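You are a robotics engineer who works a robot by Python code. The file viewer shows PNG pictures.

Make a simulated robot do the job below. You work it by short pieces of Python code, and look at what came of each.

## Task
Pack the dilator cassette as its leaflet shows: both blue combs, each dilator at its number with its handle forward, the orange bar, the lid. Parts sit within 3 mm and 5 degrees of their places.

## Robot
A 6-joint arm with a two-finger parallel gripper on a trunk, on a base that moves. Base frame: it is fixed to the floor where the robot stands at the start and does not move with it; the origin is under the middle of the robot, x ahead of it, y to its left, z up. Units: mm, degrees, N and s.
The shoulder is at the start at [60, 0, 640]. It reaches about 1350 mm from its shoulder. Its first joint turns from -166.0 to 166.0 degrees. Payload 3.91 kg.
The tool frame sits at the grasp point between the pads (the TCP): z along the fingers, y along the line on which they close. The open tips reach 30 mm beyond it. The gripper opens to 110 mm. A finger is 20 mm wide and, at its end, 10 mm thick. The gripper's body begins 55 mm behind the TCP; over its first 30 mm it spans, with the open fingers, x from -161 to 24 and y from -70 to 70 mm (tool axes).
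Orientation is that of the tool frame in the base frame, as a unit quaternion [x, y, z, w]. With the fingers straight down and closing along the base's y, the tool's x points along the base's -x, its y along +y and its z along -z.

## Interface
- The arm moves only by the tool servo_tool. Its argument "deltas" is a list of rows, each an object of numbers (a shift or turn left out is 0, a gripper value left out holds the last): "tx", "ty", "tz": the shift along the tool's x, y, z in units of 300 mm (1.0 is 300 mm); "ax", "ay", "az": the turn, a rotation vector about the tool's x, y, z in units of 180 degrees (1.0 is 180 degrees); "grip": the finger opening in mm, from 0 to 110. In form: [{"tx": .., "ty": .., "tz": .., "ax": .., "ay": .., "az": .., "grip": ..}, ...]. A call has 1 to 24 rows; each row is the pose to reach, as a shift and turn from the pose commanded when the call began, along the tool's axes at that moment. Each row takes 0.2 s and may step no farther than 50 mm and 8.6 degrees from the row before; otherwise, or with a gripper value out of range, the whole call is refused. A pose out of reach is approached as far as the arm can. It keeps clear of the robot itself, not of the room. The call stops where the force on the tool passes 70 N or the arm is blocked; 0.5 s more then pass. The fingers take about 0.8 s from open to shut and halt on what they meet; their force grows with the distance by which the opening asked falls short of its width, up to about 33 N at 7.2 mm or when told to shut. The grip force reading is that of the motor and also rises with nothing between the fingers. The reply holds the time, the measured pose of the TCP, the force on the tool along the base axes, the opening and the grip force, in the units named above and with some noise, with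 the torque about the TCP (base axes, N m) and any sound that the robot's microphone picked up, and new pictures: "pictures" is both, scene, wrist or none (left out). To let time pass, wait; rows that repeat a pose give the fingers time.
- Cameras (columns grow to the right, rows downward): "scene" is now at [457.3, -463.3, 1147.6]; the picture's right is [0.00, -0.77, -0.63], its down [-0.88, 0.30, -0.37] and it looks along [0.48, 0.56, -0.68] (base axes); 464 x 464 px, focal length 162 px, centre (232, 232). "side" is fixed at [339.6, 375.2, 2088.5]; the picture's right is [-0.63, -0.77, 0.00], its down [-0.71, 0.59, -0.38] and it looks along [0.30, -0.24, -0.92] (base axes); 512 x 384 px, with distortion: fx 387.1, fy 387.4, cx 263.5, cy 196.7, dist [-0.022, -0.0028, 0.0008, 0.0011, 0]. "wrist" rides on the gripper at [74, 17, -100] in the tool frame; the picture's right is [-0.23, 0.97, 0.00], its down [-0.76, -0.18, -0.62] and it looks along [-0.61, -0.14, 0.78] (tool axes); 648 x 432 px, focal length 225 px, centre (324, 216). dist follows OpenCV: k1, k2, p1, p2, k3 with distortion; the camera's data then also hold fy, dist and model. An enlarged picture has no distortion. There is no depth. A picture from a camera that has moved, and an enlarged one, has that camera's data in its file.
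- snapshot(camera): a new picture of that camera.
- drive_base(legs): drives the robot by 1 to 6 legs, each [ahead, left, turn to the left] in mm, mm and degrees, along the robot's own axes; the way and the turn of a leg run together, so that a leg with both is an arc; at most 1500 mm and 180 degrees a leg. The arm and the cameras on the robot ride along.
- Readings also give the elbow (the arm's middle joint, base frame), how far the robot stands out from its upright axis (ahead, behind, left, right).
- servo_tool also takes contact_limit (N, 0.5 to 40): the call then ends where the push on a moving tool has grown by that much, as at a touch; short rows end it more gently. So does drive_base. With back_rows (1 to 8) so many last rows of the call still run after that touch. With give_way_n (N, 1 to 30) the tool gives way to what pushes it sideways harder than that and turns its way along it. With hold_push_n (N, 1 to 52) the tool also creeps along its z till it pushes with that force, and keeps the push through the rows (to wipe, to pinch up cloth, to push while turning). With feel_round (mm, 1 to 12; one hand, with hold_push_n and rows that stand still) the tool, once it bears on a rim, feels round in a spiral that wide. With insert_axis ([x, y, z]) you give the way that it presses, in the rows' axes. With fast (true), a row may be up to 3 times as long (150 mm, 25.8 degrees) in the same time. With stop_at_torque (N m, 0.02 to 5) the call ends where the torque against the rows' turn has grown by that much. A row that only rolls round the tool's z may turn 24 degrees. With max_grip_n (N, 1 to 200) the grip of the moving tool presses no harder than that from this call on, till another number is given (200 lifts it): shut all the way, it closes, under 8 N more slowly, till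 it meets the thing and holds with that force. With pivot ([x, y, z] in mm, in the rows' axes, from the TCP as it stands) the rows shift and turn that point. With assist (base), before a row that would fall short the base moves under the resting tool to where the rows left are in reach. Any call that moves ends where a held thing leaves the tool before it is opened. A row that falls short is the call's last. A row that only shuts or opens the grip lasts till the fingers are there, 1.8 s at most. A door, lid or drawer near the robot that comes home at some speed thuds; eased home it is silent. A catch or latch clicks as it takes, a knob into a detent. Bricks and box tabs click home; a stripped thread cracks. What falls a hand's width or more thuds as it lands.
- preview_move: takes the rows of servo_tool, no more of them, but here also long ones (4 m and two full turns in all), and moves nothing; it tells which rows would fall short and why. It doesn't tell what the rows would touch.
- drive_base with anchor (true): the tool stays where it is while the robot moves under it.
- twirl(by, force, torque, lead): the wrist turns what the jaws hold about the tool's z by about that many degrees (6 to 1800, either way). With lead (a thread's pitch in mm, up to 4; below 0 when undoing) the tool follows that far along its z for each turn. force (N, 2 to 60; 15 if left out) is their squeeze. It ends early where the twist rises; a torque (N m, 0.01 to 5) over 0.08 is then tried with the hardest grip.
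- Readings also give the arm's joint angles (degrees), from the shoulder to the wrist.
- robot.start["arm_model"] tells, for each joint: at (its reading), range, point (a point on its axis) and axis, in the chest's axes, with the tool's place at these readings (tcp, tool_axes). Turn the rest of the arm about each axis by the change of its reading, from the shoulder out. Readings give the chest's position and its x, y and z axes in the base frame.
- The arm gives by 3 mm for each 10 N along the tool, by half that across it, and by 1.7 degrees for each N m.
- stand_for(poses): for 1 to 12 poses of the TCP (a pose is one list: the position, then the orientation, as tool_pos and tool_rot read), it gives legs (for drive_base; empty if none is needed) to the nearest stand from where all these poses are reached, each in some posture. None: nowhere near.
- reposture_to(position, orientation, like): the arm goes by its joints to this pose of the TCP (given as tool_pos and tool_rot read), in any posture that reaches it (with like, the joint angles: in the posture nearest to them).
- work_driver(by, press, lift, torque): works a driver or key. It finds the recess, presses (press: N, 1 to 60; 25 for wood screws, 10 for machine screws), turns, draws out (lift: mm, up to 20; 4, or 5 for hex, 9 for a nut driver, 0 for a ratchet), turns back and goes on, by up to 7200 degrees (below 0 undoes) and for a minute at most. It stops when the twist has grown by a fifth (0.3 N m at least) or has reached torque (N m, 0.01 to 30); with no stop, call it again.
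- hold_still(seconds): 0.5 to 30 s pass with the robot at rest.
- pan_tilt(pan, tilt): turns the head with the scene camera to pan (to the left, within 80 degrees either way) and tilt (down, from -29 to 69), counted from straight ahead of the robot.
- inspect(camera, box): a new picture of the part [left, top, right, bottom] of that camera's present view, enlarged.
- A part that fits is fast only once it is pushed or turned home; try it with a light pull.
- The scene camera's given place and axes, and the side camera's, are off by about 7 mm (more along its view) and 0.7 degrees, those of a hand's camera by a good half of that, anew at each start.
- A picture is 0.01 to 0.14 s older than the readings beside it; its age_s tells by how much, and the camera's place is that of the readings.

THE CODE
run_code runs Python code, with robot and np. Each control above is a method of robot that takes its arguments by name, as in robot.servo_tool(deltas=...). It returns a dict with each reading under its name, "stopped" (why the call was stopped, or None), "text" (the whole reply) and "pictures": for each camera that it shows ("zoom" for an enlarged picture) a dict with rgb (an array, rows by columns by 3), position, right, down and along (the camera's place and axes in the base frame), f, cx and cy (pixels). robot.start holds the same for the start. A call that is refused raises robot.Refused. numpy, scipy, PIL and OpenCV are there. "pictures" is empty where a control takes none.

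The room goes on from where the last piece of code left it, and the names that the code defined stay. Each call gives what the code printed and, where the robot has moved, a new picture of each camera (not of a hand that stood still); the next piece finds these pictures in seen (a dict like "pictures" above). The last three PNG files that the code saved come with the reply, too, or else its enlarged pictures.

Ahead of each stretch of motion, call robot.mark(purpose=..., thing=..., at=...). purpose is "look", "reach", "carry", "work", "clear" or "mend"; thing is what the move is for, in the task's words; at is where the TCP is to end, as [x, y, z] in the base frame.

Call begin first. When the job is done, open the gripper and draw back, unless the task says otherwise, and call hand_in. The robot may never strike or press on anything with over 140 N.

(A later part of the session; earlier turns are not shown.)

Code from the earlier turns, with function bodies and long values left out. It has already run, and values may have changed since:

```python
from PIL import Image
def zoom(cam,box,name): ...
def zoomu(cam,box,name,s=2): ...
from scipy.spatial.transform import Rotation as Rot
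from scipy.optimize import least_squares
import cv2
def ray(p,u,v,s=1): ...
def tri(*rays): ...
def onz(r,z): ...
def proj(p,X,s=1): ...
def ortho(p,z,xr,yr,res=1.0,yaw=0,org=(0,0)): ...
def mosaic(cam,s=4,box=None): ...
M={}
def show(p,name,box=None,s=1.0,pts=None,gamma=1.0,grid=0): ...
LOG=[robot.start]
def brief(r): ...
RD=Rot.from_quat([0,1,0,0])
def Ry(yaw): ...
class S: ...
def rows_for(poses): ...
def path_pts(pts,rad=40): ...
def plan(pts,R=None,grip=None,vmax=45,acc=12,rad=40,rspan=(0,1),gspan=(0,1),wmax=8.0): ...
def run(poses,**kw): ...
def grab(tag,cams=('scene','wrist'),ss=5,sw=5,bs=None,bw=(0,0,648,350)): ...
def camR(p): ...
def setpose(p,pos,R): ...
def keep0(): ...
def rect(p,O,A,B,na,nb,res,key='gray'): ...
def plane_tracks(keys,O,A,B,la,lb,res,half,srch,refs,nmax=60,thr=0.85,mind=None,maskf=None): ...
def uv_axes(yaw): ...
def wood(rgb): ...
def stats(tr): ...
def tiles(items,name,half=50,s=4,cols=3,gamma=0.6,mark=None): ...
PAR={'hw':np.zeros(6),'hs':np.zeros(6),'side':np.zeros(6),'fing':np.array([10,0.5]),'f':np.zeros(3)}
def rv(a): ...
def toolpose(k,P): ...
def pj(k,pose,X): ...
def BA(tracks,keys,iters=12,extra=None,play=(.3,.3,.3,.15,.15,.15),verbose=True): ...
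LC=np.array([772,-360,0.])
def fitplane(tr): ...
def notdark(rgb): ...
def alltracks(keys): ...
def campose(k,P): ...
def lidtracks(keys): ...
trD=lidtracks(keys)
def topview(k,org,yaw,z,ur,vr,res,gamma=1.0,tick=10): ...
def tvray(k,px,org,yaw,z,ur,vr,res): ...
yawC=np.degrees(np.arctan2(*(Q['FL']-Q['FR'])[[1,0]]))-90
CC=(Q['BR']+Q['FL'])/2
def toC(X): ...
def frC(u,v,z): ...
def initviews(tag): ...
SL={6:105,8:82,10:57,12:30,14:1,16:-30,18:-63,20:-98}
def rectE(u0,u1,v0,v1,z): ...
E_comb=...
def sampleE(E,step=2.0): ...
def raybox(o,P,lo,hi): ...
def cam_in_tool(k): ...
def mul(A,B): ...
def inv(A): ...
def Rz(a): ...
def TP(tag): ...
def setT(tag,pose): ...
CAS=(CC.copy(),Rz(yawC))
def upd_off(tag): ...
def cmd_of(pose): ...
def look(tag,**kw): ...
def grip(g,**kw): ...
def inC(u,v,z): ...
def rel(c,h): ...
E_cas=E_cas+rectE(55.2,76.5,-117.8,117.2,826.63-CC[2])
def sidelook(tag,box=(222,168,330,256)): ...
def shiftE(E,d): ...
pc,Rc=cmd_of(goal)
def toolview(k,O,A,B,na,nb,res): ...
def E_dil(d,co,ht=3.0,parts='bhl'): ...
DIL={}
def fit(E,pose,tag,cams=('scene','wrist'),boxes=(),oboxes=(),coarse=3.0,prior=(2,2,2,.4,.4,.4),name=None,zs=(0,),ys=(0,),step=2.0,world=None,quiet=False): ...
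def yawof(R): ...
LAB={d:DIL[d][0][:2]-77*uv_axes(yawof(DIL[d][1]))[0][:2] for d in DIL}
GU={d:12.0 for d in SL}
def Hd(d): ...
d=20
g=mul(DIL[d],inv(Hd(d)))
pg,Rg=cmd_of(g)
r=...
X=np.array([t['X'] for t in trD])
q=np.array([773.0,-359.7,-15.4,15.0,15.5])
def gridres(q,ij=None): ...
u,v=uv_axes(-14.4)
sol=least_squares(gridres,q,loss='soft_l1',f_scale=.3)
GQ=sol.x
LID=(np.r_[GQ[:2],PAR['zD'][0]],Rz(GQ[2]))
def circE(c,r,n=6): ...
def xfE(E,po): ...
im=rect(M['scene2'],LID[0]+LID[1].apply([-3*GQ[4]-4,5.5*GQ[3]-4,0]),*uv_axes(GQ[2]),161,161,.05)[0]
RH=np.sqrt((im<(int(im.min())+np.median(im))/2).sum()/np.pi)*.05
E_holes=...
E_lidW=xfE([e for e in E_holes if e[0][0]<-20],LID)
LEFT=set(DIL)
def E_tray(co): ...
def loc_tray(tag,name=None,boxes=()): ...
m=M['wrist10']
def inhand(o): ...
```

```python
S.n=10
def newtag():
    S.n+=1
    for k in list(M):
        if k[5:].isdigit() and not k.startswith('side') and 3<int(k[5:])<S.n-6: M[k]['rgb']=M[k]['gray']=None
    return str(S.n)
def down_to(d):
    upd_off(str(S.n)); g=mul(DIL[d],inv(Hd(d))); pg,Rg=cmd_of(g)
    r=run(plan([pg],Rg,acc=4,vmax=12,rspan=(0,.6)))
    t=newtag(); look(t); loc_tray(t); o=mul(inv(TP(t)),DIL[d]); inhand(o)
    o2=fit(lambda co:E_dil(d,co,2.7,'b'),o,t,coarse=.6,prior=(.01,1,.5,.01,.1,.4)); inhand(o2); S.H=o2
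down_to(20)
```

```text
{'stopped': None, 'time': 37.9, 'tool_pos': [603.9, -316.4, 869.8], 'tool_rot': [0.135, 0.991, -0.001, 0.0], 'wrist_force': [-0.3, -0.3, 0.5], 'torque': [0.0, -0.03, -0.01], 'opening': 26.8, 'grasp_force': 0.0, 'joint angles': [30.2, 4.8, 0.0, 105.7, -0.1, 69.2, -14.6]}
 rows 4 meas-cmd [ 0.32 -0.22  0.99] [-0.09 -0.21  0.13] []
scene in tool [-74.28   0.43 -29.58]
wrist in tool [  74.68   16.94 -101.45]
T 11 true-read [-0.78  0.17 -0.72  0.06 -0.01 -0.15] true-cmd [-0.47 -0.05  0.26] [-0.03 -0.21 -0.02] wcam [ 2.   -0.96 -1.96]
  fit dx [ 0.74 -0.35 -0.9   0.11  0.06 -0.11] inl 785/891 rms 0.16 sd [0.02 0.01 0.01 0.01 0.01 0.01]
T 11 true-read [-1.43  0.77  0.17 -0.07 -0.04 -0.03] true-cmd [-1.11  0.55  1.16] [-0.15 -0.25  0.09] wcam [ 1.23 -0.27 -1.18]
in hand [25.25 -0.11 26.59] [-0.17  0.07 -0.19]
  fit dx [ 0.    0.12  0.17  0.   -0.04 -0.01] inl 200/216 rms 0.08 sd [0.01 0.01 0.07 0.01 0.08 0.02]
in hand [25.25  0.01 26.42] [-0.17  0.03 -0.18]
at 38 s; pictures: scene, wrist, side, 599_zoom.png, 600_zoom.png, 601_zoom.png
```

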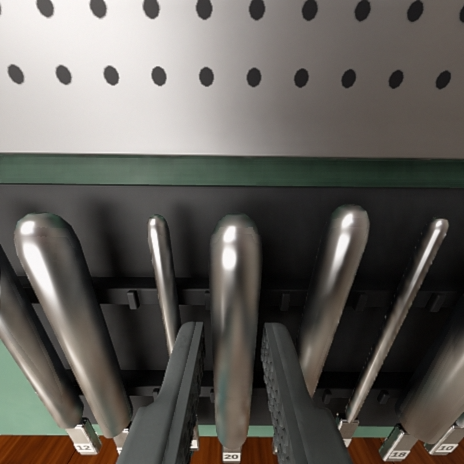

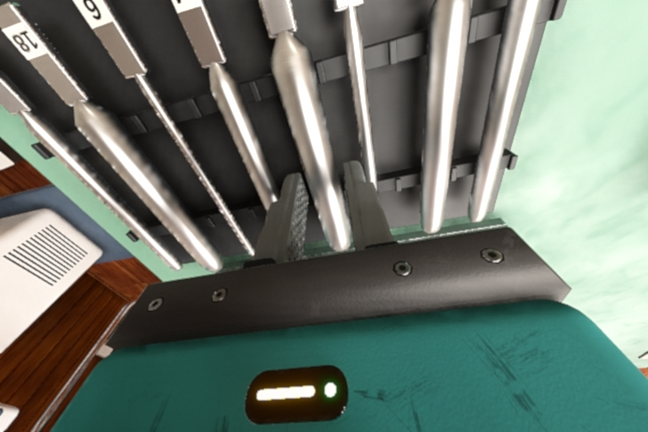

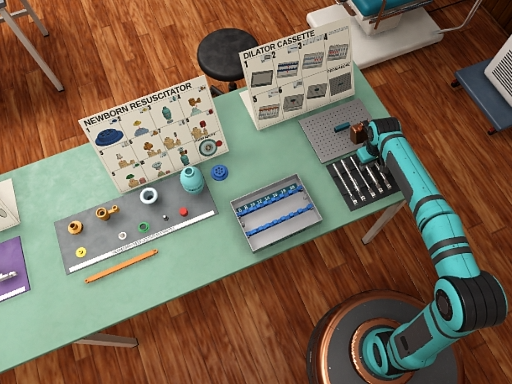

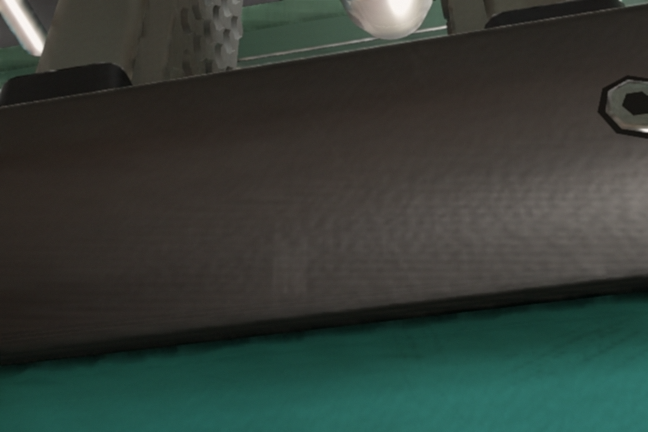

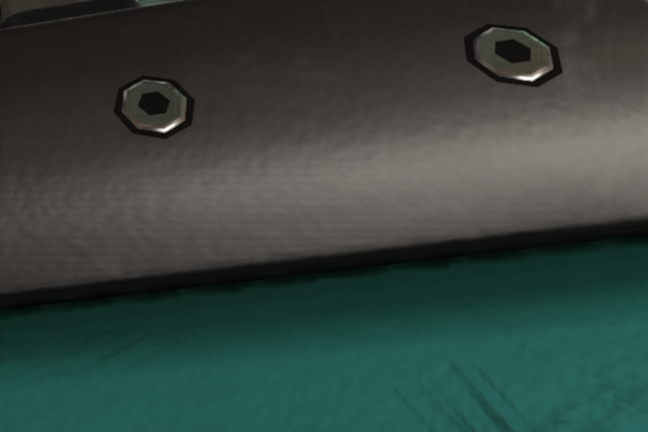

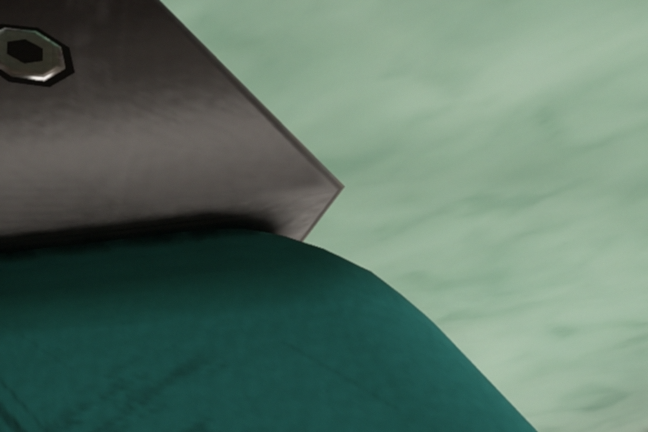

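```python
VOFF=0.35
E_cB=shiftE(E_comb,(-30.0,0.5,848.1-CC[2])); E_cA=shiftE(E_comb,(46.3,0.3,848.1-CC[2]))
PLACED=[]
def slot(d): return inC(0,SL[d]+VOFF,850.1-d/2)
def loc_cas(t,boxes=(),name=None):
    ob=[((-88,SL[e]-e/2,850-e-CC[2]),(88,SL[e]+e/2,849.3-CC[2])) for e in PLACED]+[((40.5,-126,-36),(52,126,-14.5)),((-96,-129,-40),(-93.2,129,-.3)),((93.2,-129,-40),(96,129,-.3)),((-96,126.3,-40),(96,129,-.3)),((-96,-129,-40),(96,-126.3,-.3))]
    sh=np.r_[toC(TP(t)[0])[:2],-12]; O=mul(CAS,(sh,Rot.identity()))
    c=fit(shiftE(E_cas+E_cA+E_cB,-sh),mul(inv(TP(t)),O),t,boxes=boxes,oboxes=ob,zs=(-1.5,-.75,0,.75,1.5),ys=(-.25,0,.25),coarse=2,name=name)
    setT(t,mul(O,inv(c)))
def heldview(t,d,h,name='a.png'):
    W=mul(TP(t),h); ims=[]
    for k in ('scene'+t,'wrist'+t):
        im=rect(M[k],W[0]+W[1].apply([-94,16,0]),W[1].apply([1,0,0]),W[1].apply([0,-1,0]),1175,200,.16,'rgb')[0]
        im2=rect(M[k],W[0]+W[1].apply([-94,16,2.7]),W[1].apply([1,0,0]),W[1].apply([0,-1,0]),1175,200,.16,'rgb')[0]; im[:,:300]=im2[:,:300]
        im=(255*(im/255.)**.75).astype(np.uint8)
        for a in (-88,-82.5,-71.5,-52,88): x=int(round((a+94)/.16)); cv2.line(im,(x,30),(x,70),(255,0,0),1)
        for a in (-d/2,d/2):
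            y=int(round((16-a)/.16))
            for x in (400,600,900): cv2.line(im,(x,y),(x+25,y),(255,0,0),1)
        for a in (-6,6): y=int(round((16-a)/.16)); cv2.line(im,(170,y),(200,y),(255,0,0),1)
        ims.append(im)
    a=rect(M['scene'+t],W[0]+W[1].apply([-71.5,10,8]),W[1].apply([0,-1,0]),W[1].apply([0,0,-1]),400,400,.05,'rgb')[0]
    show(np.hstack([np.vstack(ims),a]),name)
def pick_carry(d,deeper=0,corr=None):
    poses=[]; p=S.p-[0,0,deeper]+(0 if corr is None else corr)
    if deeper or corr is not None: poses=[(p,S.R,None)]*2
    r=run(poses+[(p,S.R,0)])
    if not(d-3.6<r['opening']<d+1.5 and r['grasp_force']>15): print('grip?'); return
    H=(np.array([S.H[0][0],.1,S.H[0][2]-deeper]),Hd(d)[1]); LEFT.discard(d)
    goal=mul(slot(d),inv(H)); S.off,S.roff=S.offC; pc,Rc=cmd_of(goal)
    robot.mark(purpose='carry',thing='dilator %d'%d,at=goal[0].round(1).tolist())
    zt=862+d/2+20+25
    r=run(plan([np.r_[S.p[:2],zt+6],np.r_[pc[:2],zt+6],pc+[0,0,863-slot(d)[0][2]]],Rc,acc=7,vmax=42,rad=[30,22],rspan=(.2,.8)))
    t=newtag(); look(t)
    h=fit(lambda co:E_dil(d,co,2.7,'b'),H,t,coarse=.8,zs=(-1,-.5,0,.5,1),ys=(-.3,0,.3),prior=(.01,1,1,.01,1,.5)); inhand(h); S.h=h
    loc_cas(t,boxes=[((h[0][0]-89,-d/2-1,h[0][2]-d/2),(h[0][0]+89,d/2+1,h[0][2]+d/2))]); rel(mul(inv(TP(t)),CAS),h)
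    heldview(t,d,h)
S.offC=(np.array([-1.3,0.2,0.8]),rv([-.1,-.15,-.1]))
pick_carry(20,2.0)
```

```text
{'stopped': None, 'time': 38.7, 'tool_pos': [602.3, -315.9, 868.8], 'tool_rot': [0.135, 0.991, -0.001, 0.0], 'wrist_force': [-0.2, -0.5, 1.3], 'torque': [-0.02, 0.0, 0.01], 'opening': 19.1, 'grasp_force': 32.9, 'joint angles': [30.2, 4.9, 0.0, 105.8, -0.1, 69.1, -14.6]}
 rows 3 meas-cmd [-1.28  0.28  1.99] [-0.09 -0.21  0.13] ['mean force: [-0.62, -0.32, 0.48]']
{'stopped': None, 'time': 42.6, 'tool_pos': [672.9, -51.2, 887.0], 'tool_rot': [0.123, 0.992, 0.001, -0.001], 'wrist_force': [-0.5, -0.3, -2.3], 'torque': [0.0, -0.02, 0.01], 'opening': 19.1, 'grasp_force': 33.4, 'joint angles': [4.8, 3.2, 0.0, 105.7, 0.0, 71.0, 9.4]}
 rows 14 meas-cmd [-0.98 -0.52  0.38] [ 0.03 -0.05  0.01] []
scene in tool [-75.17   0.23 -29.57]
wrist in tool [  74.4    16.66 -100.71]
T 12 true-read [-0.16  0.36  0.21 -0.06 -0.05 -0.06] true-cmd [-1.14 -0.16  0.59] [-0.04 -0.1  -0.04] wcam [ 2.31 -0.25 -0.4 ]
  fit dx [-0.   -0.03 -0.32  0.    0.2  -0.33] inl 131/147 rms 0.10 sd [0.01 0.02 0.08 0.01 0.14 0.03]
in hand [25.25  0.07 24.74] [ 0.    0.2  -0.12]
  fit dx [ 0.68  0.58  0.17 -0.01  0.22 -0.  ] inl 527/704 rms 0.15 sd [0.02 0.01 0.03 0.01 0.01 0.01]
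T 12 true-read [-1.09 -0.01  0.03 -0.11 -0.26 -0.06] true-cmd [-2.07 -0.53  0.41] [-0.08 -0.31 -0.04] wcam [ 1.01 -0.54 -0.85]
in cassette [ -0.51 -98.57 862.22] [ 0.06  0.05 -0.27]
at 43 s; pictures: scene, wrist, side, a.png
```

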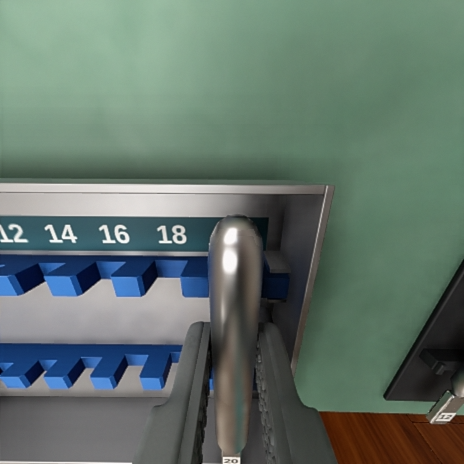

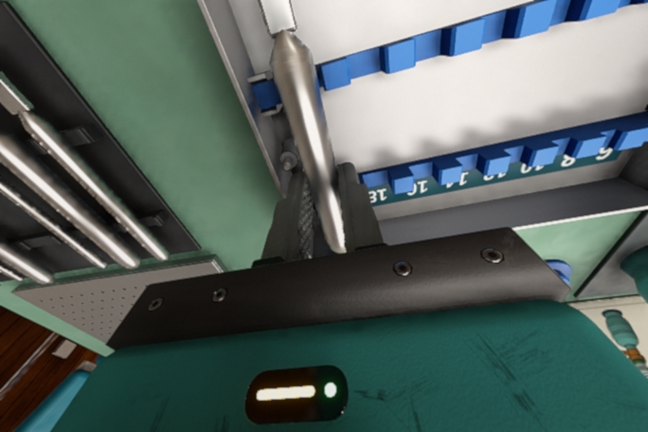

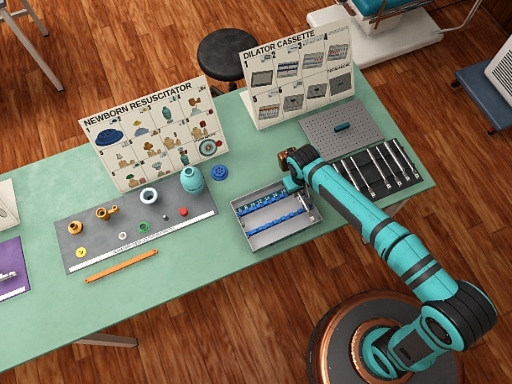

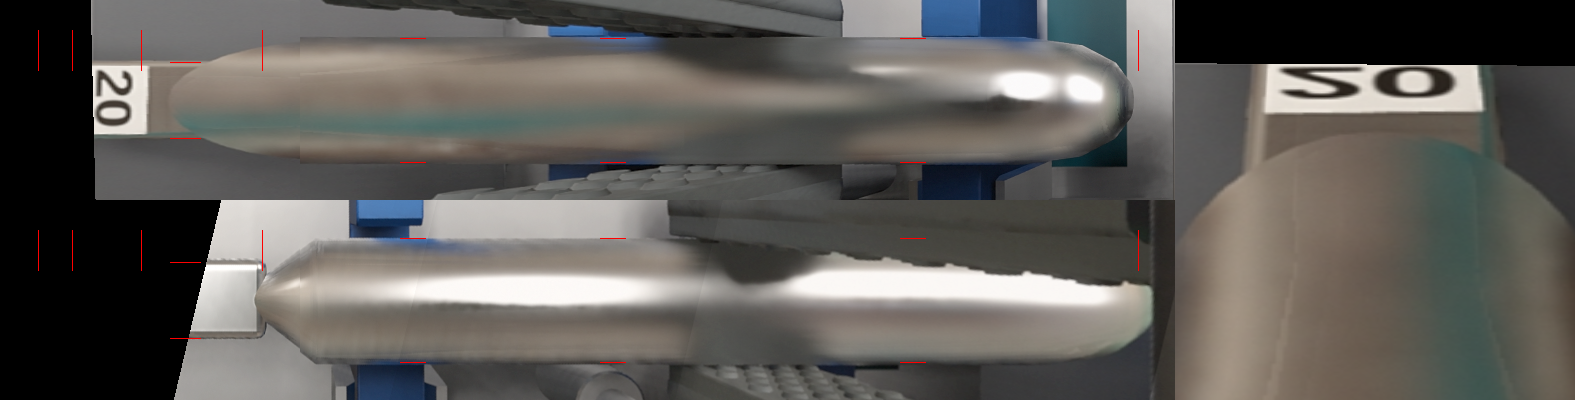

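```python
def tiny(): Image.fromarray(np.zeros((8,8,3),np.uint8)).save('t.png')
def place(d,h=None,over=1.3):
    h=S.h if h is None else h
    upd_off(str(S.n)); S.offC=(S.off.copy(),S.roff)
    goal=mul(slot(d),inv(h)); pc,Rc=cmd_of(goal); z0=S.p[2]-pc[2]
    n=int(np.ceil((z0-4)/4.5)); zs=[z0-1.2]+list(np.linspace(z0-3.5,1.0,n))+[-over,-over]
    r=run([(pc+[0,0,z],Rc,None) for z in zs],contact_limit=9)
    t=newtag(); look(t,ss=3,sw=3)
    h2=fit(lambda co:E_dil(d,co,2.7,'b'),h,t,coarse=.6,zs=(-.5,0,.5),prior=(.01,1,1,.01,1,.5),quiet=True); inhand(h2)
    loc_cas(t,boxes=[((h[0][0]-89,-d/2-1,h[0][2]-d/2),(h[0][0]+89,d/2+1,h[0][2]+d/2))]); p,R=rel(mul(inv(TP(t)),CAS),h2); print('want',0,SL[d]+VOFF,850.1-d/2)
    tiny()
    return (not r['stopped']) and abs(p[2]+CC[2]-(850.1-d/2))<1.0 and abs(p[0])<1.5 and abs(p[1]-SL[d]-VOFF)<1.2
print(place(20))
```

```text
{'stopped': None, 'time': 44.3, 'tool_pos': [673.5, -49.5, 866.7], 'tool_rot': [0.123, 0.992, 0.001, -0.001], 'wrist_force': [0.1, -0.3, -0.6], 'torque': [0.01, -0.09, -0.03], 'opening': 19.1, 'grasp_force': 32.6, 'joint angles': [4.7, 3.8, 0.0, 107.4, 0.0, 68.7, 9.5]}
 rows 8 meas-cmd [-1.11  0.26  3.48] [ 0.1  -0.01 -0.26] []
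scene in tool [-75.29  -0.26 -28.17]
wrist in tool [ 74.1   16.73 -99.31]
T 13 true-read [-0.48 -0.4  -1.53 -0.09 -0.15  0.11] true-cmd [-1.59 -0.13  1.95] [ 0.01 -0.16 -0.15] wcam [ 1.42 -1.15 -0.87]
in hand [25.25  0.1  24.57] [ 0.    0.03 -0.09]
  fit dx [ 0.27  0.25 -0.08 -0.    0.18  0.11] inl 473/604 rms 0.19 sd [0.02 0.02 0.02 0.01 0.01 0.01]
T 13 true-read [-0.85 -0.57 -1.45 -0.13 -0.32 -0.  ] true-cmd [-1.95 -0.31  2.02] [-0.03 -0.33 -0.26] wcam [ 0.82 -1.12 -1.02]
in cassette [  0.06 -97.26 840.58] [ 0.05 -0.19 -0.25]
want 0 -97.65 840.1
True
at 44 s; pictures: scene, wrist, side, t.png
```

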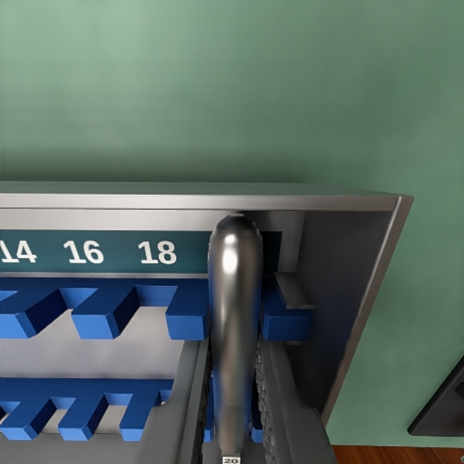

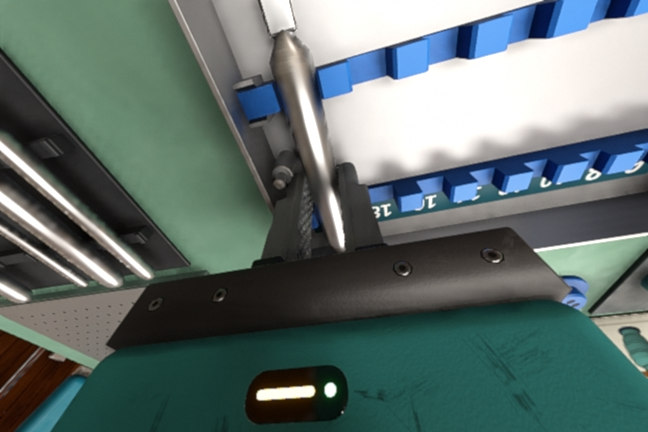

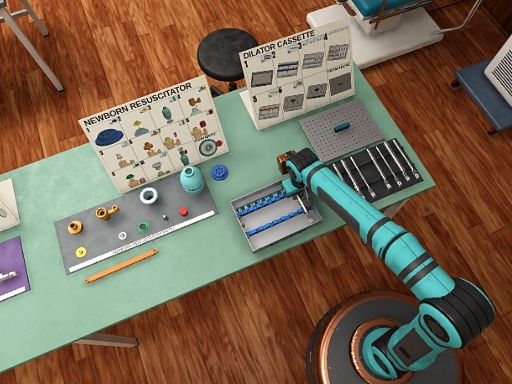

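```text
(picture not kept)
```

```python
def Hd(d): return (np.array([GU[d],0.08,24.0]),rv([0,0,-0.2])*RD.inv())
S.offT=(np.array([-1.2,0.3,0.3]),rv([-.05,-.22,-.05]))
def release(d,o=None):
    robot.mark(purpose='clear',thing='dilator %d'%d,at=(S.p+[0,0,45]).round(1).tolist())
    r=run([(S.p,S.R,o or d+4)]); PLACED.append(d); return r['opening']>d+2
def hover(d,o=None):
    S.off,S.roff=S.offT; g=mul(DIL[d],inv(Hd(d))); pg,Rg=cmd_of(g)
    robot.mark(purpose='reach',thing='dilator %d'%d,at=g[0].round(1).tolist())
    r=run(plan([np.r_[S.p[:2],932],np.r_[pg[:2],930],pg+[0,0,22]],Rg,o,acc=7,vmax=42,rad=[28,32],rspan=(.2,.8),gspan=(.3,1)))
    t=newtag(); look(t); loc_tray(t); o=mul(inv(TP(t)),DIL[d]); inhand(o)
    sidelook('c'); show(topview('sidec',CC,yawC,845,(-105,110),(-140,140),0.35),'c.png')
    return abs(o[0][1])<2.5 and abs(o[0][0]-GU[d])<2.5
if release(20) and hover(18): down_to(18)
```

```text
{'stopped': None, 'time': 45.1, 'tool_pos': [674.4, -49.5, 865.8], 'tool_rot': [0.118, 0.993, 0.001, 0.0], 'wrist_force': [0.9, 0.3, -0.1], 'torque': [0.01, 0.0, 0.01], 'opening': 24.2, 'grasp_force': 0.1, 'joint angles': [4.7, 3.9, 0.0, 107.4, 0.0, 68.7, 9.0]}
 rows 1 meas-cmd [-0.21  0.26  2.58] [ 0.08 -0.13  0.32] ['mean force: [-0.16, 0.0, -0.19]']
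{'stopped': None, 'time': 49.5, 'tool_pos': [560.7, -421.2, 890.5], 'tool_rot': [0.134, 0.991, -0.001, -0.002], 'wrist_force': [-0.8, -0.8, 0.4], 'torque': [0.01, -0.03, 0.01], 'opening': 24.2, 'grasp_force': 0.0, 'joint angles': [40.0, 6.8, 0.0, 101.2, -0.2, 71.9, -24.7]}
 rows 17 meas-cmd [-1.68 -0.66  2.45] [-0.13  0.02  0.02] []
scene in tool [-75.08   0.73 -28.28]
wrist in tool [ 73.8   17.07 -99.27]
T 14 true-read [ 0.24  0.48 -1.08  0.04 -0.12 -0.03] true-cmd [-1.44 -0.18  1.37] [-0.09 -0.1  -0.02] wcam [ 1.88 -0.63 -0.27]
  fit dx [ 0.66  0.04  0.34 -0.03 -0.02 -0.12] inl 530/646 rms 0.17 sd [0.03 0.01 0.02 0.01 0.01 0.01]
T 14 true-read [-0.4   0.59 -1.41  0.07 -0.11  0.09] true-cmd [-2.08 -0.07  1.04] [-0.06 -0.09  0.11] wcam [ 1.18 -0.72 -0.58]
in hand [11.15  0.74 46.76] [-0.05 -0.12 -0.04]
{'stopped': None, 'time': 50.8, 'tool_pos': [562.1, -419.8, 868.3], 'tool_rot': [0.136, 0.991, 0.0, -0.003], 'wrist_force': [0.1, -0.1, -0.4], 'torque': [0.01, 0.02, 0.0], 'opening': 24.2, 'grasp_force': 0.0, 'joint angles': [39.9, 7.5, 0.0, 102.8, -0.2, 69.7, -24.2]}
 rows 4 meas-cmd [-1.16  0.37  2.99] [-0.01  0.25 -0.05] []
scene in tool [-75.77  -0.9  -28.55]
wrist in tool [ 74.53  15.89 -99.77]
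T 15 true-read [-0.46 -0.22 -0.97 -0.02 -0.17  0.08] true-cmd [-1.62  0.15  2.01] [-0.04  0.08  0.03] wcam [ 2.04 -0.41 -0.78]
  fit dx [-0.5   0.56  0.21 -0.07 -0.04  0.2 ] inl 433/546 rms 0.17 sd [0.03 0.01 0.02 0.01 0.01 0.01]
T 15 true-read [-0.12 -0.94 -1.19  0.05 -0.15 -0.12] true-cmd [-1.28 -0.57  1.8 ] [ 0.04  0.1  -0.16] wcam [ 2.53 -1.04 -0.93]
in hand [12.82  0.26 24.81] [ 0.05 -0.21 -0.47]
  fit dx [-0.   -0.05  0.15  0.   -0.02 -0.07] inl 194/198 rms 0.09 sd [0.01 0.01 0.07 0.01 0.08 0.03]
in hand [12.82  0.21 24.65] [ 0.05 -0.23 -0.4 ]
at 51 s; pictures: scene, wrist, side, c.png
```

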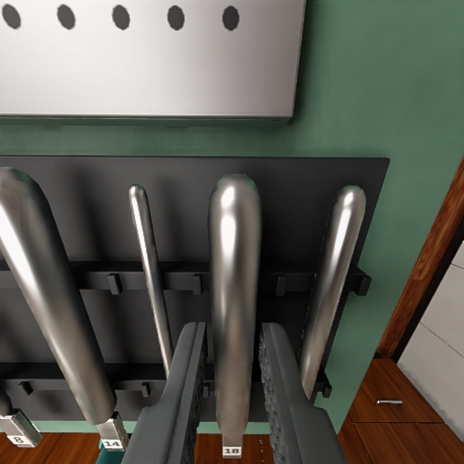

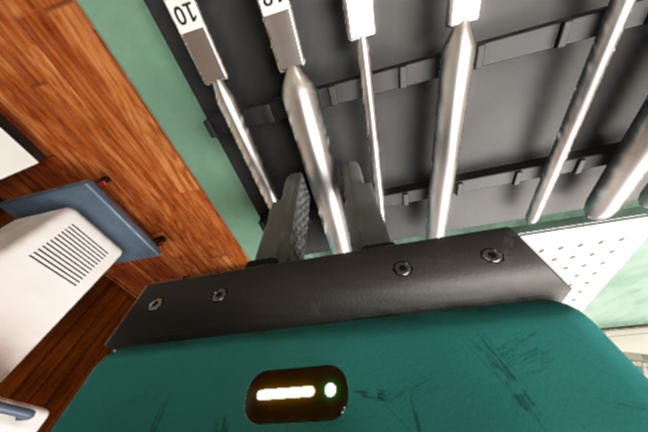

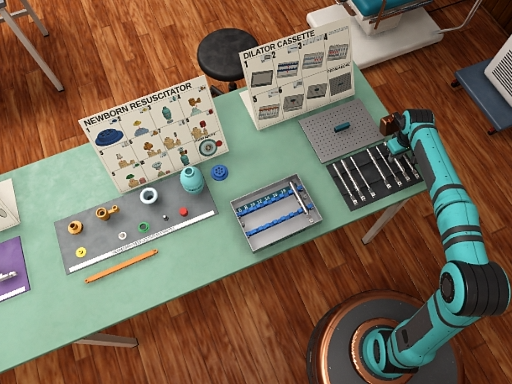

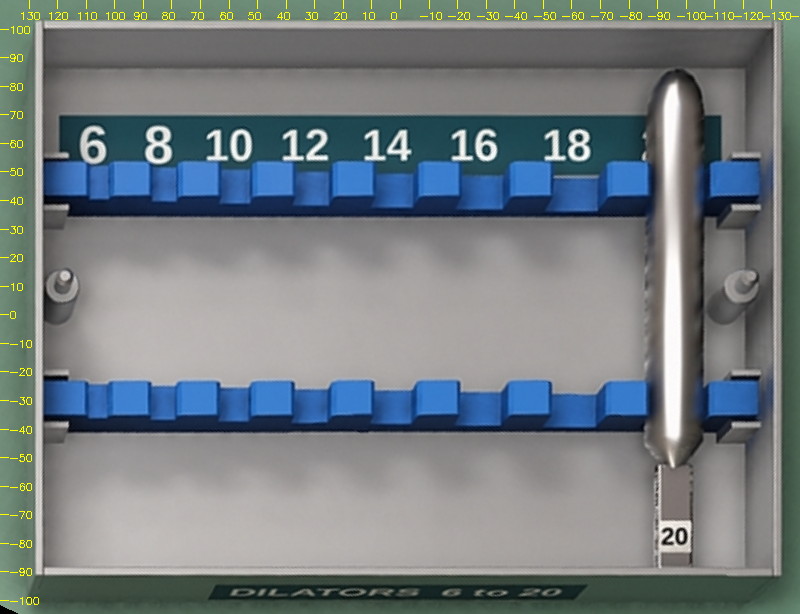

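```python
S.offC=(np.array([-1.7,-0.2,0.8]),rv([-.08,-.25,-.05])); S.offT=(np.array([-1.5,0.1,1.2]),rv([-.05,-.12,0]))
pick_carry(18)
```

```text
{'stopped': None, 'time': 51.3, 'tool_pos': [562.3, -419.5, 868.2], 'tool_rot': [0.136, 0.991, 0.001, -0.003], 'wrist_force': [0.9, 0.0, 0.6], 'torque': [-0.02, -0.01, 0.01], 'opening': 17.1, 'grasp_force': 33.4, 'joint angles': [39.9, 7.5, 0.0, 102.8, -0.1, 69.8, -24.1]}
 rows 1 meas-cmd [-0.96  0.67  2.89] [ 0.1   0.24 -0.05] ['mean force: [-0.09, 0.03, -0.2]']
{'stopped': None, 'time': 55.9, 'tool_pos': [670.4, -12.1, 887.5], 'tool_rot': [0.124, 0.992, 0.0, -0.002], 'wrist_force': [-0.5, 0.6, -1.7], 'torque': [-0.01, 0.02, -0.01], 'opening': 17.0, 'grasp_force': 32.7, 'joint angles': [1.2, 2.7, 0.0, 106.3, 0.0, 71.0, 13.0]}
 rows 17 meas-cmd [-0.19  1.08  0.65] [-0.05 -0.02 -0.3 ] []
scene in tool [-74.18  -0.85 -29.39]
wrist in tool [  74.99   16.19 -101.01]
T 16 true-read [-0.75 -0.64  0.08 -0.01 -0.11  0.13] true-cmd [-0.95  0.44  0.72] [-0.07 -0.14 -0.18] wcam [ 2.19 -1.24 -0.89]
  fit dx [-0.   -0.08  0.26  0.   -0.1   0.12] inl 132/137 rms 0.11 sd [0.01 0.02 0.1  0.01 0.17 0.03]
in hand [12.82  0.02 24.4 ] [-0.   -0.1  -0.32]
  fit dx [ 1.26  0.4   0.21 -0.06 -0.06  0.19] inl 655/982 rms 0.18 sd [0.01 0.02 0.01 0.01 0.01 0.01]
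T 16 true-read [-2.04 -0.78 -0.13  0.06 -0.07 -0.07] true-cmd [-2.24  0.3   0.52] [ 0.01 -0.09 -0.37] wcam [ 1.1  -1.29 -1.  ]
in cassette [ -0.71 -62.28 863.02] [ 0.05  0.08 -0.2 ]
at 56 s; pictures: scene, wrist, side, a.png
```

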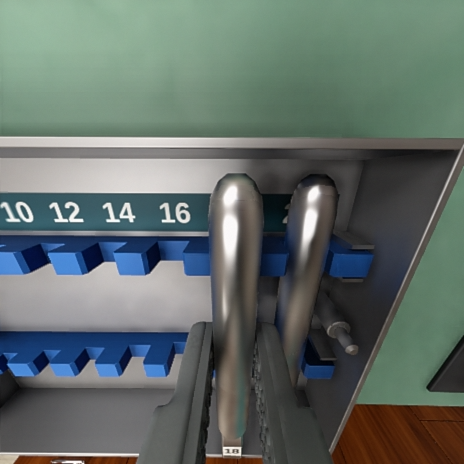

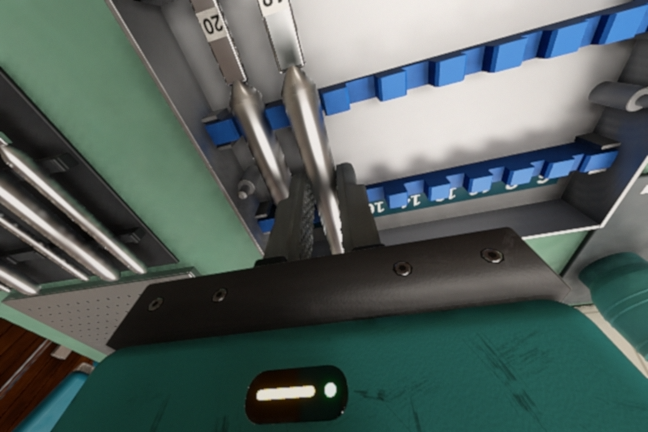

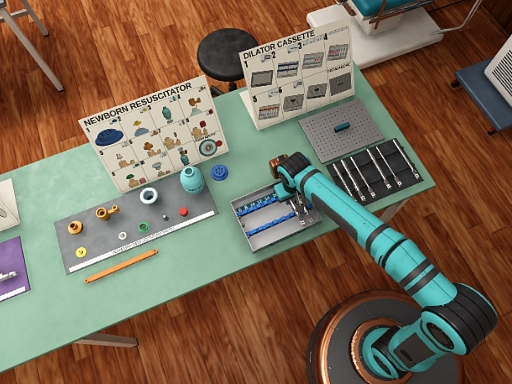

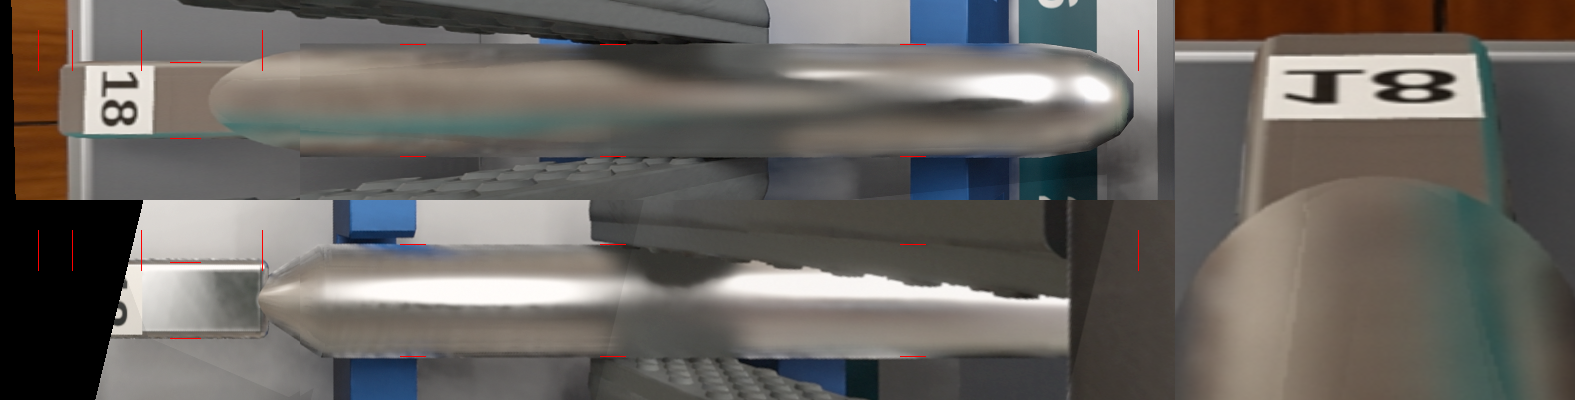

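```python
import io,contextlib
def quiet(f,*a,**k):
    b=io.StringIO()
    try:
        with contextlib.redirect_stdout(b): v=f(*a,**k)
    finally:
        for l in b.getvalue().split('\n'):
            if l.startswith(('scene in tool','wrist in tool',' rows','T ')) or not l: continue
            if l.startswith("{'stopped'"):
                q=eval(l); l='  '+str({k:q[k] for k in('stopped','tool_pos','wrist_force','opening','grasp_force')})
            print(l.split(' sd ')[0])
    return v
if quiet(place,18) and quiet(release,18) and quiet(hover,16): quiet(down_to,16)
```

```text
{'stopped': None, 'tool_pos': [671.9, -13.5, 866.3], 'wrist_force': [-1.3, 2.9, 1.7], 'opening': 17.0, 'grasp_force': 32.9}
in hand [12.82  0.04 24.48] [-0.   -0.27 -0.29]
  fit dx [ 0.31  0.45 -0.85 -0.06  0.19 -0.2 ] inl 549/752 rms 0.20
in cassette [  1.14 -62.87 841.6 ] [ 0.11 -0.3   0.4 ]
want 0 -62.65 841.1
  {'stopped': None, 'tool_pos': [671.9, -13.2, 866.3], 'wrist_force': [0.1, -0.1, -0.9], 'opening': 22.2, 'grasp_force': 0.1}
  {'stopped': None, 'tool_pos': [608.5, -245.7, 886.9], 'wrist_force': [0.3, 0.5, -0.8], 'opening': 22.2, 'grasp_force': 0.1}
  fit dx [-0.18  1.03  0.99  0.12 -0.03  0.02] inl 596/685 rms 0.16
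in hand [12.82  1.5  44.83] [-0.2  -0.19 -0.19]
  {'stopped': None, 'tool_pos': [607.0, -241.9, 868.0], 'wrist_force': [-0.5, 0.3, -0.5], 'opening': 22.2, 'grasp_force': 0.2}
  fit dx [ 0.45  0.03  0.53 -0.21  0.15  0.08] inl 503/563 rms 0.14
in hand [11.08 -1.21 24.74] [ 0.34  0.25 -0.2 ]
  fit dx [-0.    0.02  0.13  0.   -0.04 -0.03] inl 198/202 rms 0.08
in hand [11.08 -1.19 24.6 ] [ 0.34  0.21 -0.17]
at 64 s; pictures: scene, wrist, side, t.png, c.png
```

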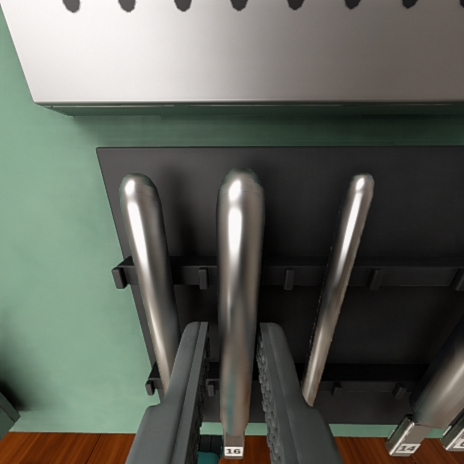

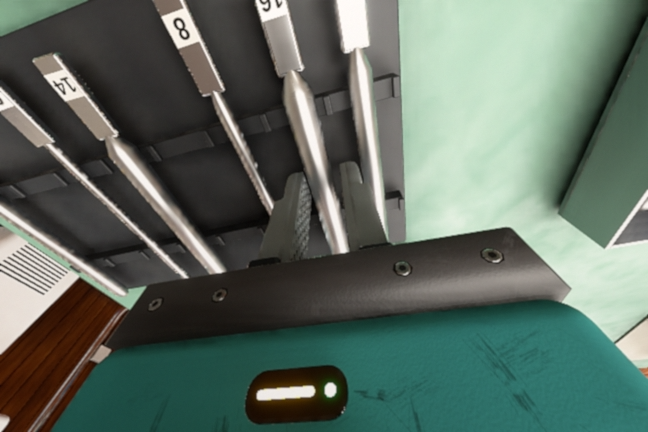

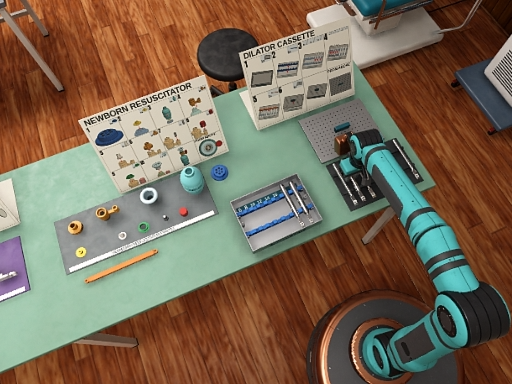

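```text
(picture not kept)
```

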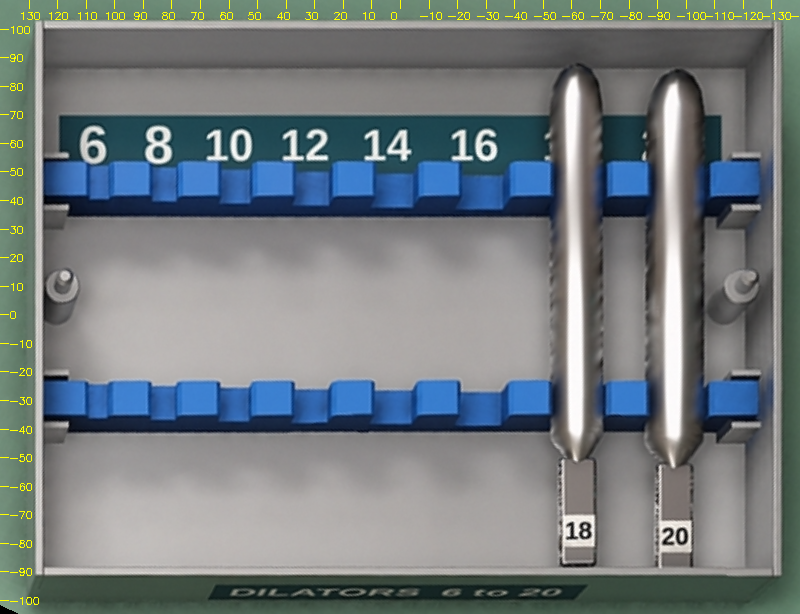

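```python
OFFM=np.array([-1.5,-0.1,1.0]); ROFFM=np.array([-.05,-.15,-.05])
def upd_off(tag,gain=.5):
    m=M['wrist'+tag]; p,R=TP(tag); S.off=OFFM+gain*(p-m['cp']-OFFM); S.roff=rv(ROFFM+gain*((R*m['cR'].inv()).as_rotvec(degrees=True)-ROFFM))
def measure_grasp(d):
    t=newtag(); look(t); loc_tray(t); o=mul(inv(TP(t)),DIL[d])
    o2=fit(lambda co:E_dil(d,co,2.7,'b'),o,t,coarse=.6,prior=(.01,1,.5,.01,.1,.4),quiet=True); inhand(o2); S.H=o2; tiny()
def centre(d,gain=.9):
    p=S.p+S.R.apply([0,gain*(S.H[0][1]-.05),0]); run([(p,S.R,None)]); measure_grasp(d)
S.offC=(OFFM,rv(ROFFM)); S.offT=(OFFM,rv(ROFFM))
quiet(centre,16)
if abs(S.H[0][1])<.45: quiet(pick_carry,16)
```

```text
{'stopped': None, 'tool_pos': [607.0, -242.0, 868.0], 'wrist_force': [0.5, 0.3, -0.4], 'opening': 22.2, 'grasp_force': 0.1}
  fit dx [ 0.43 -0.57  0.58 -0.15  0.16  0.02] inl 504/562 rms 0.14
in hand [11.1  -1.21 24.55] [ 0.33  0.22 -0.17]
at 64 s; pictures: scene, wrist, side, t.png
```

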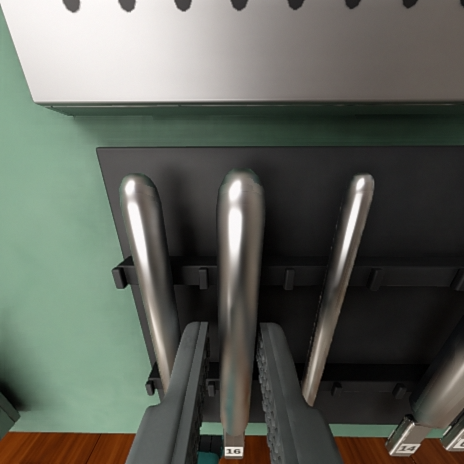

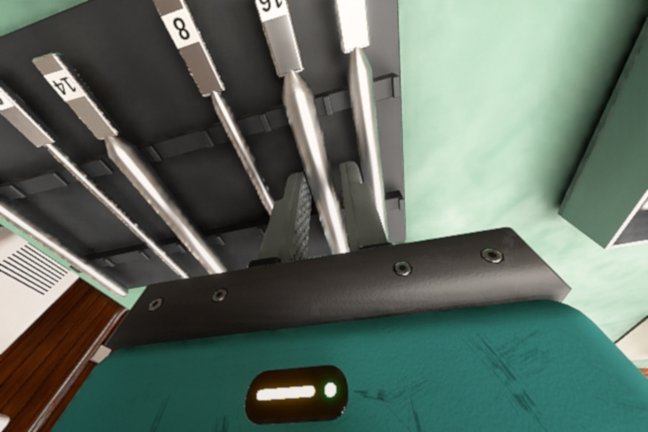

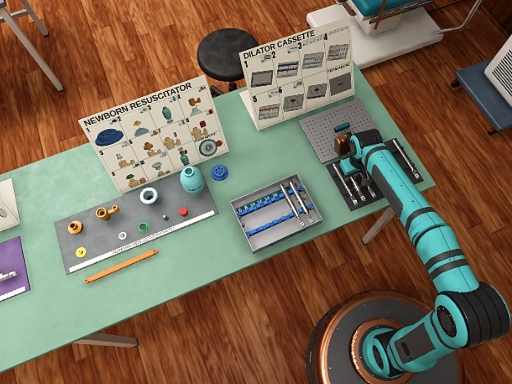

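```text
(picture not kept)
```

```python
for l in LOG[-4:]: print(l['time'],l['joint angles'],l['tool_pos'],l['elbow'])
r=robot.hold_still(seconds=0.5); S.last=r; brief(r)
quiet(measure_grasp,16)
```

```text
58.6 [1.3, 3.4, 0.0, 107.8, 0.0, 68.9, 12.5] [671.9, -13.2, 866.3] [141.0, -3.8, 1230.2]
61.7 [24.1, 2.0, 0.0, 107.2, -0.2, 70.9, -7.9] [608.5, -245.7, 886.9] [120.5, -26.4, 1231.7]
63.7 [24.1, 2.2, 0.0, 109.2, 0.4, 68.3, -8.1] [607.0, -241.9, 868.0] [123.7, -25.8, 1231.7]
64.1 [24.1, 2.2, 0.0, 109.2, 0.4, 68.3, -8.1] [607.0, -242.0, 868.0] [123.7, -25.8, 1231.7]
{'stopped': None, 'time': 64.6, 'tool_pos': [607.0, -242.4, 867.6], 'tool_rot': [0.141, 0.99, 0.003, 0.001], 'wrist_force': [-0.3, -0.6, -0.5], 'torque': [-0.02, 0.0, 0.02], 'opening': 22.2, 'grasp_force': 0.2, 'joint angles': [24.2, 2.2, 0.0, 109.2, 0.4, 68.3, -8.1]}
  fit dx [ 0.44 -0.3   0.78 -0.15  0.23  0.02] inl 513/564 rms 0.14
in hand [11.12 -0.74 24.14] [ 0.33  0.24 -0.15]
at 65 s; pictures: scene, wrist, side, t.png
```

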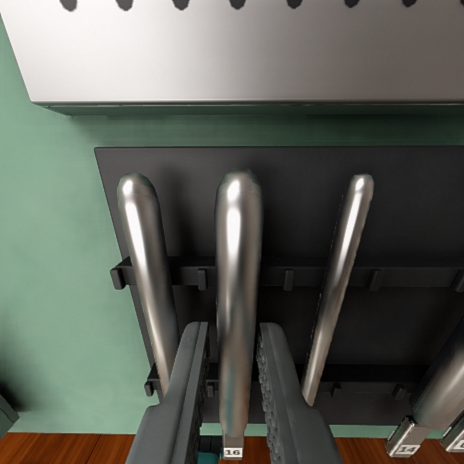

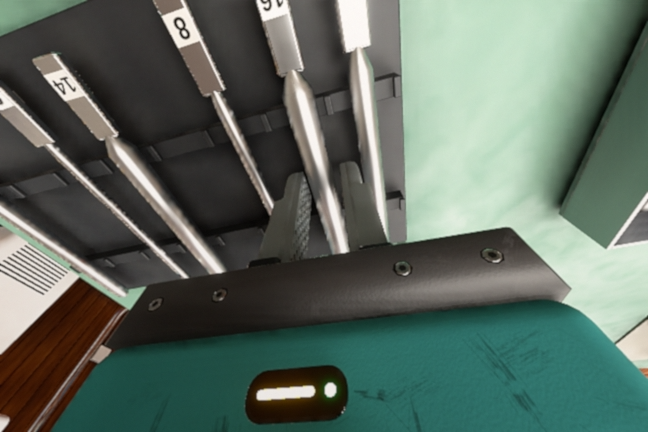

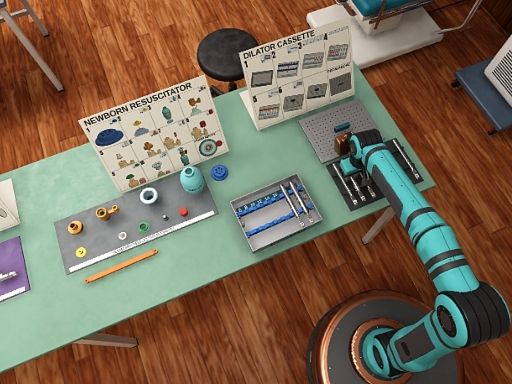

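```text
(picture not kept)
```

```python
quiet(pick_carry,16,0,S.R.apply([0,-0.6,0]))
```

```text
{'stopped': None, 'tool_pos': [606.7, -244.4, 866.1], 'wrist_force': [-0.5, 1.3, 0.5], 'opening': 15.1, 'grasp_force': 33.4}
  {'stopped': None, 'tool_pos': [677.1, 19.0, 889.1], 'wrist_force': [-0.4, 0.0, -1.6], 'opening': 15.1, 'grasp_force': 32.9}
  fit dx [ 0.   -0.04 -0.4   0.    0.27 -0.06] inl 127/133 rms 0.11
in hand [11.12  0.06 24.55] [ 0.    0.27 -0.14]
  fit dx [ 0.41 -0.27  0.07  0.03 -0.05  0.06] inl 678/1074 rms 0.19
in cassette [  0.58 -29.24 863.52] [-0.14  0.31 -0.19]
at 69 s; pictures: scene, wrist, side, a.png
```

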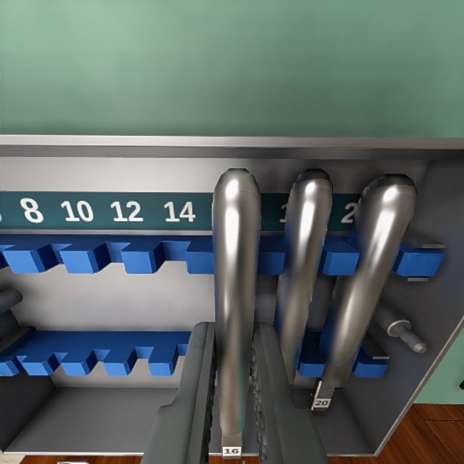

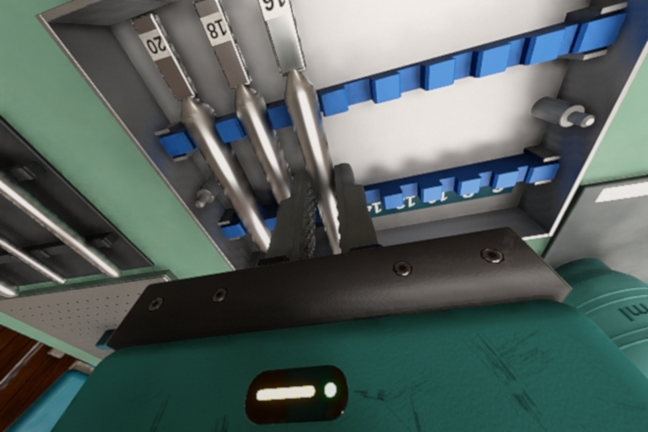

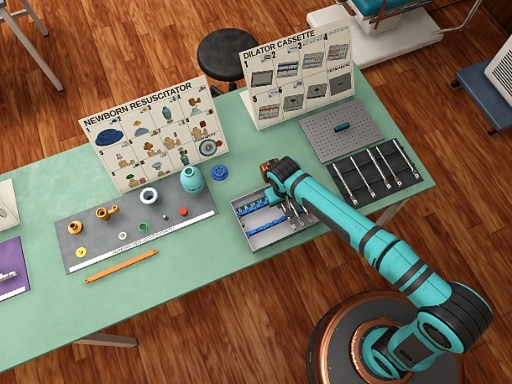

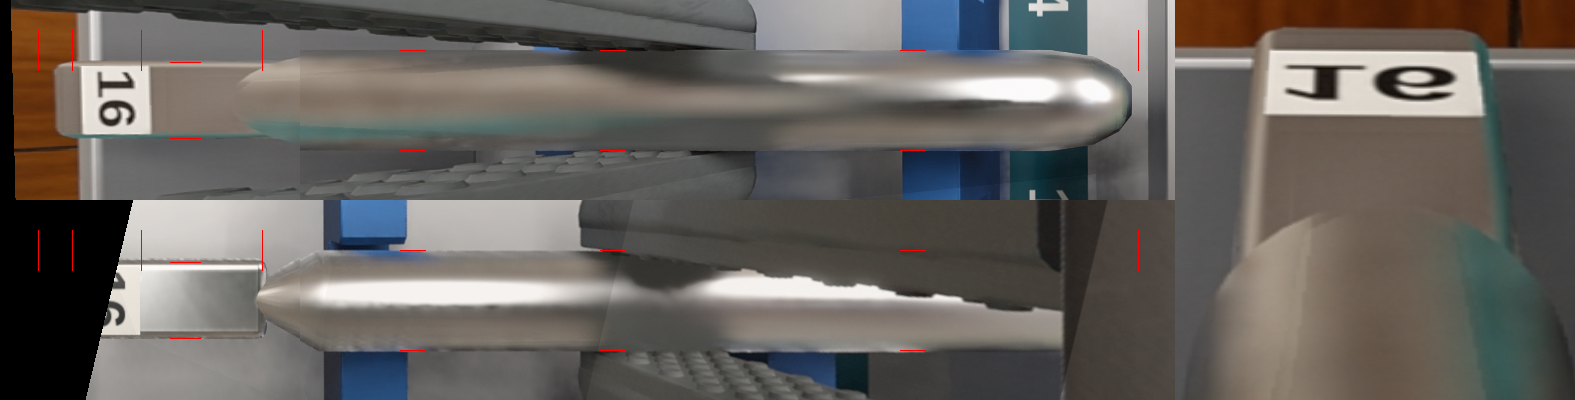

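```python
def tiny(): pass
def down_to(d):
    upd_off(str(S.n),.3); g=mul(DIL[d],inv(Hd(d))); pg,Rg=cmd_of(g)
    r=run(plan([pg],Rg,acc=4,vmax=12,rspan=(0,.6))); measure_grasp(d)
def step(d,e,o=None,o2=None):
    if quiet(place,d) and quiet(release,d,o) and quiet(hover,e,o2):
        quiet(down_to,e); return True
    return False
step(16,14); S.offC=(OFFM,rv(ROFFM))
```

```text
{'stopped': None, 'tool_pos': [674.1, 19.6, 866.6], 'wrist_force': [0.4, 1.3, 3.4], 'opening': 15.1, 'grasp_force': 33.0}
in hand [11.13  0.07 24.81] [ 0.    0.09 -0.12]
  fit dx [-0.2   0.63 -1.09  0.04  0.09  0.11] inl 609/758 rms 0.18
in cassette [ -0.32 -30.15 842.23] [-0.09 -0.2  -0.22]
want 0 -29.65 842.1
  {'stopped': None, 'tool_pos': [674.4, 19.4, 866.6], 'wrist_force': [-0.5, -0.8, -0.1], 'opening': 20.0, 'grasp_force': 0.1}
  {'stopped': None, 'tool_pos': [582.5, -350.6, 887.1], 'wrist_force': [-0.4, 0.6, 0.2], 'opening': 20.0, 'grasp_force': 0.0}
  fit dx [ 0.79 -0.39  0.07  0.01 -0.    0.15] inl 570/696 rms 0.18
in hand [11.4  -0.03 46.33] [ 0.08 -0.13 -0.42]
  {'stopped': None, 'tool_pos': [583.4, -349.5, 862.8], 'wrist_force': [-0.7, 0.7, 0.0], 'opening': 20.0, 'grasp_force': 0.0}
  fit dx [ 0.73 -0.23 -0.17 -0.03 -0.03  0.06] inl 462/549 rms 0.17
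in hand [11.79 -0.51 23.09] [ 0.12 -0.19 -0.5 ]
at 78 s; pictures: scene, wrist, side, c.png
```

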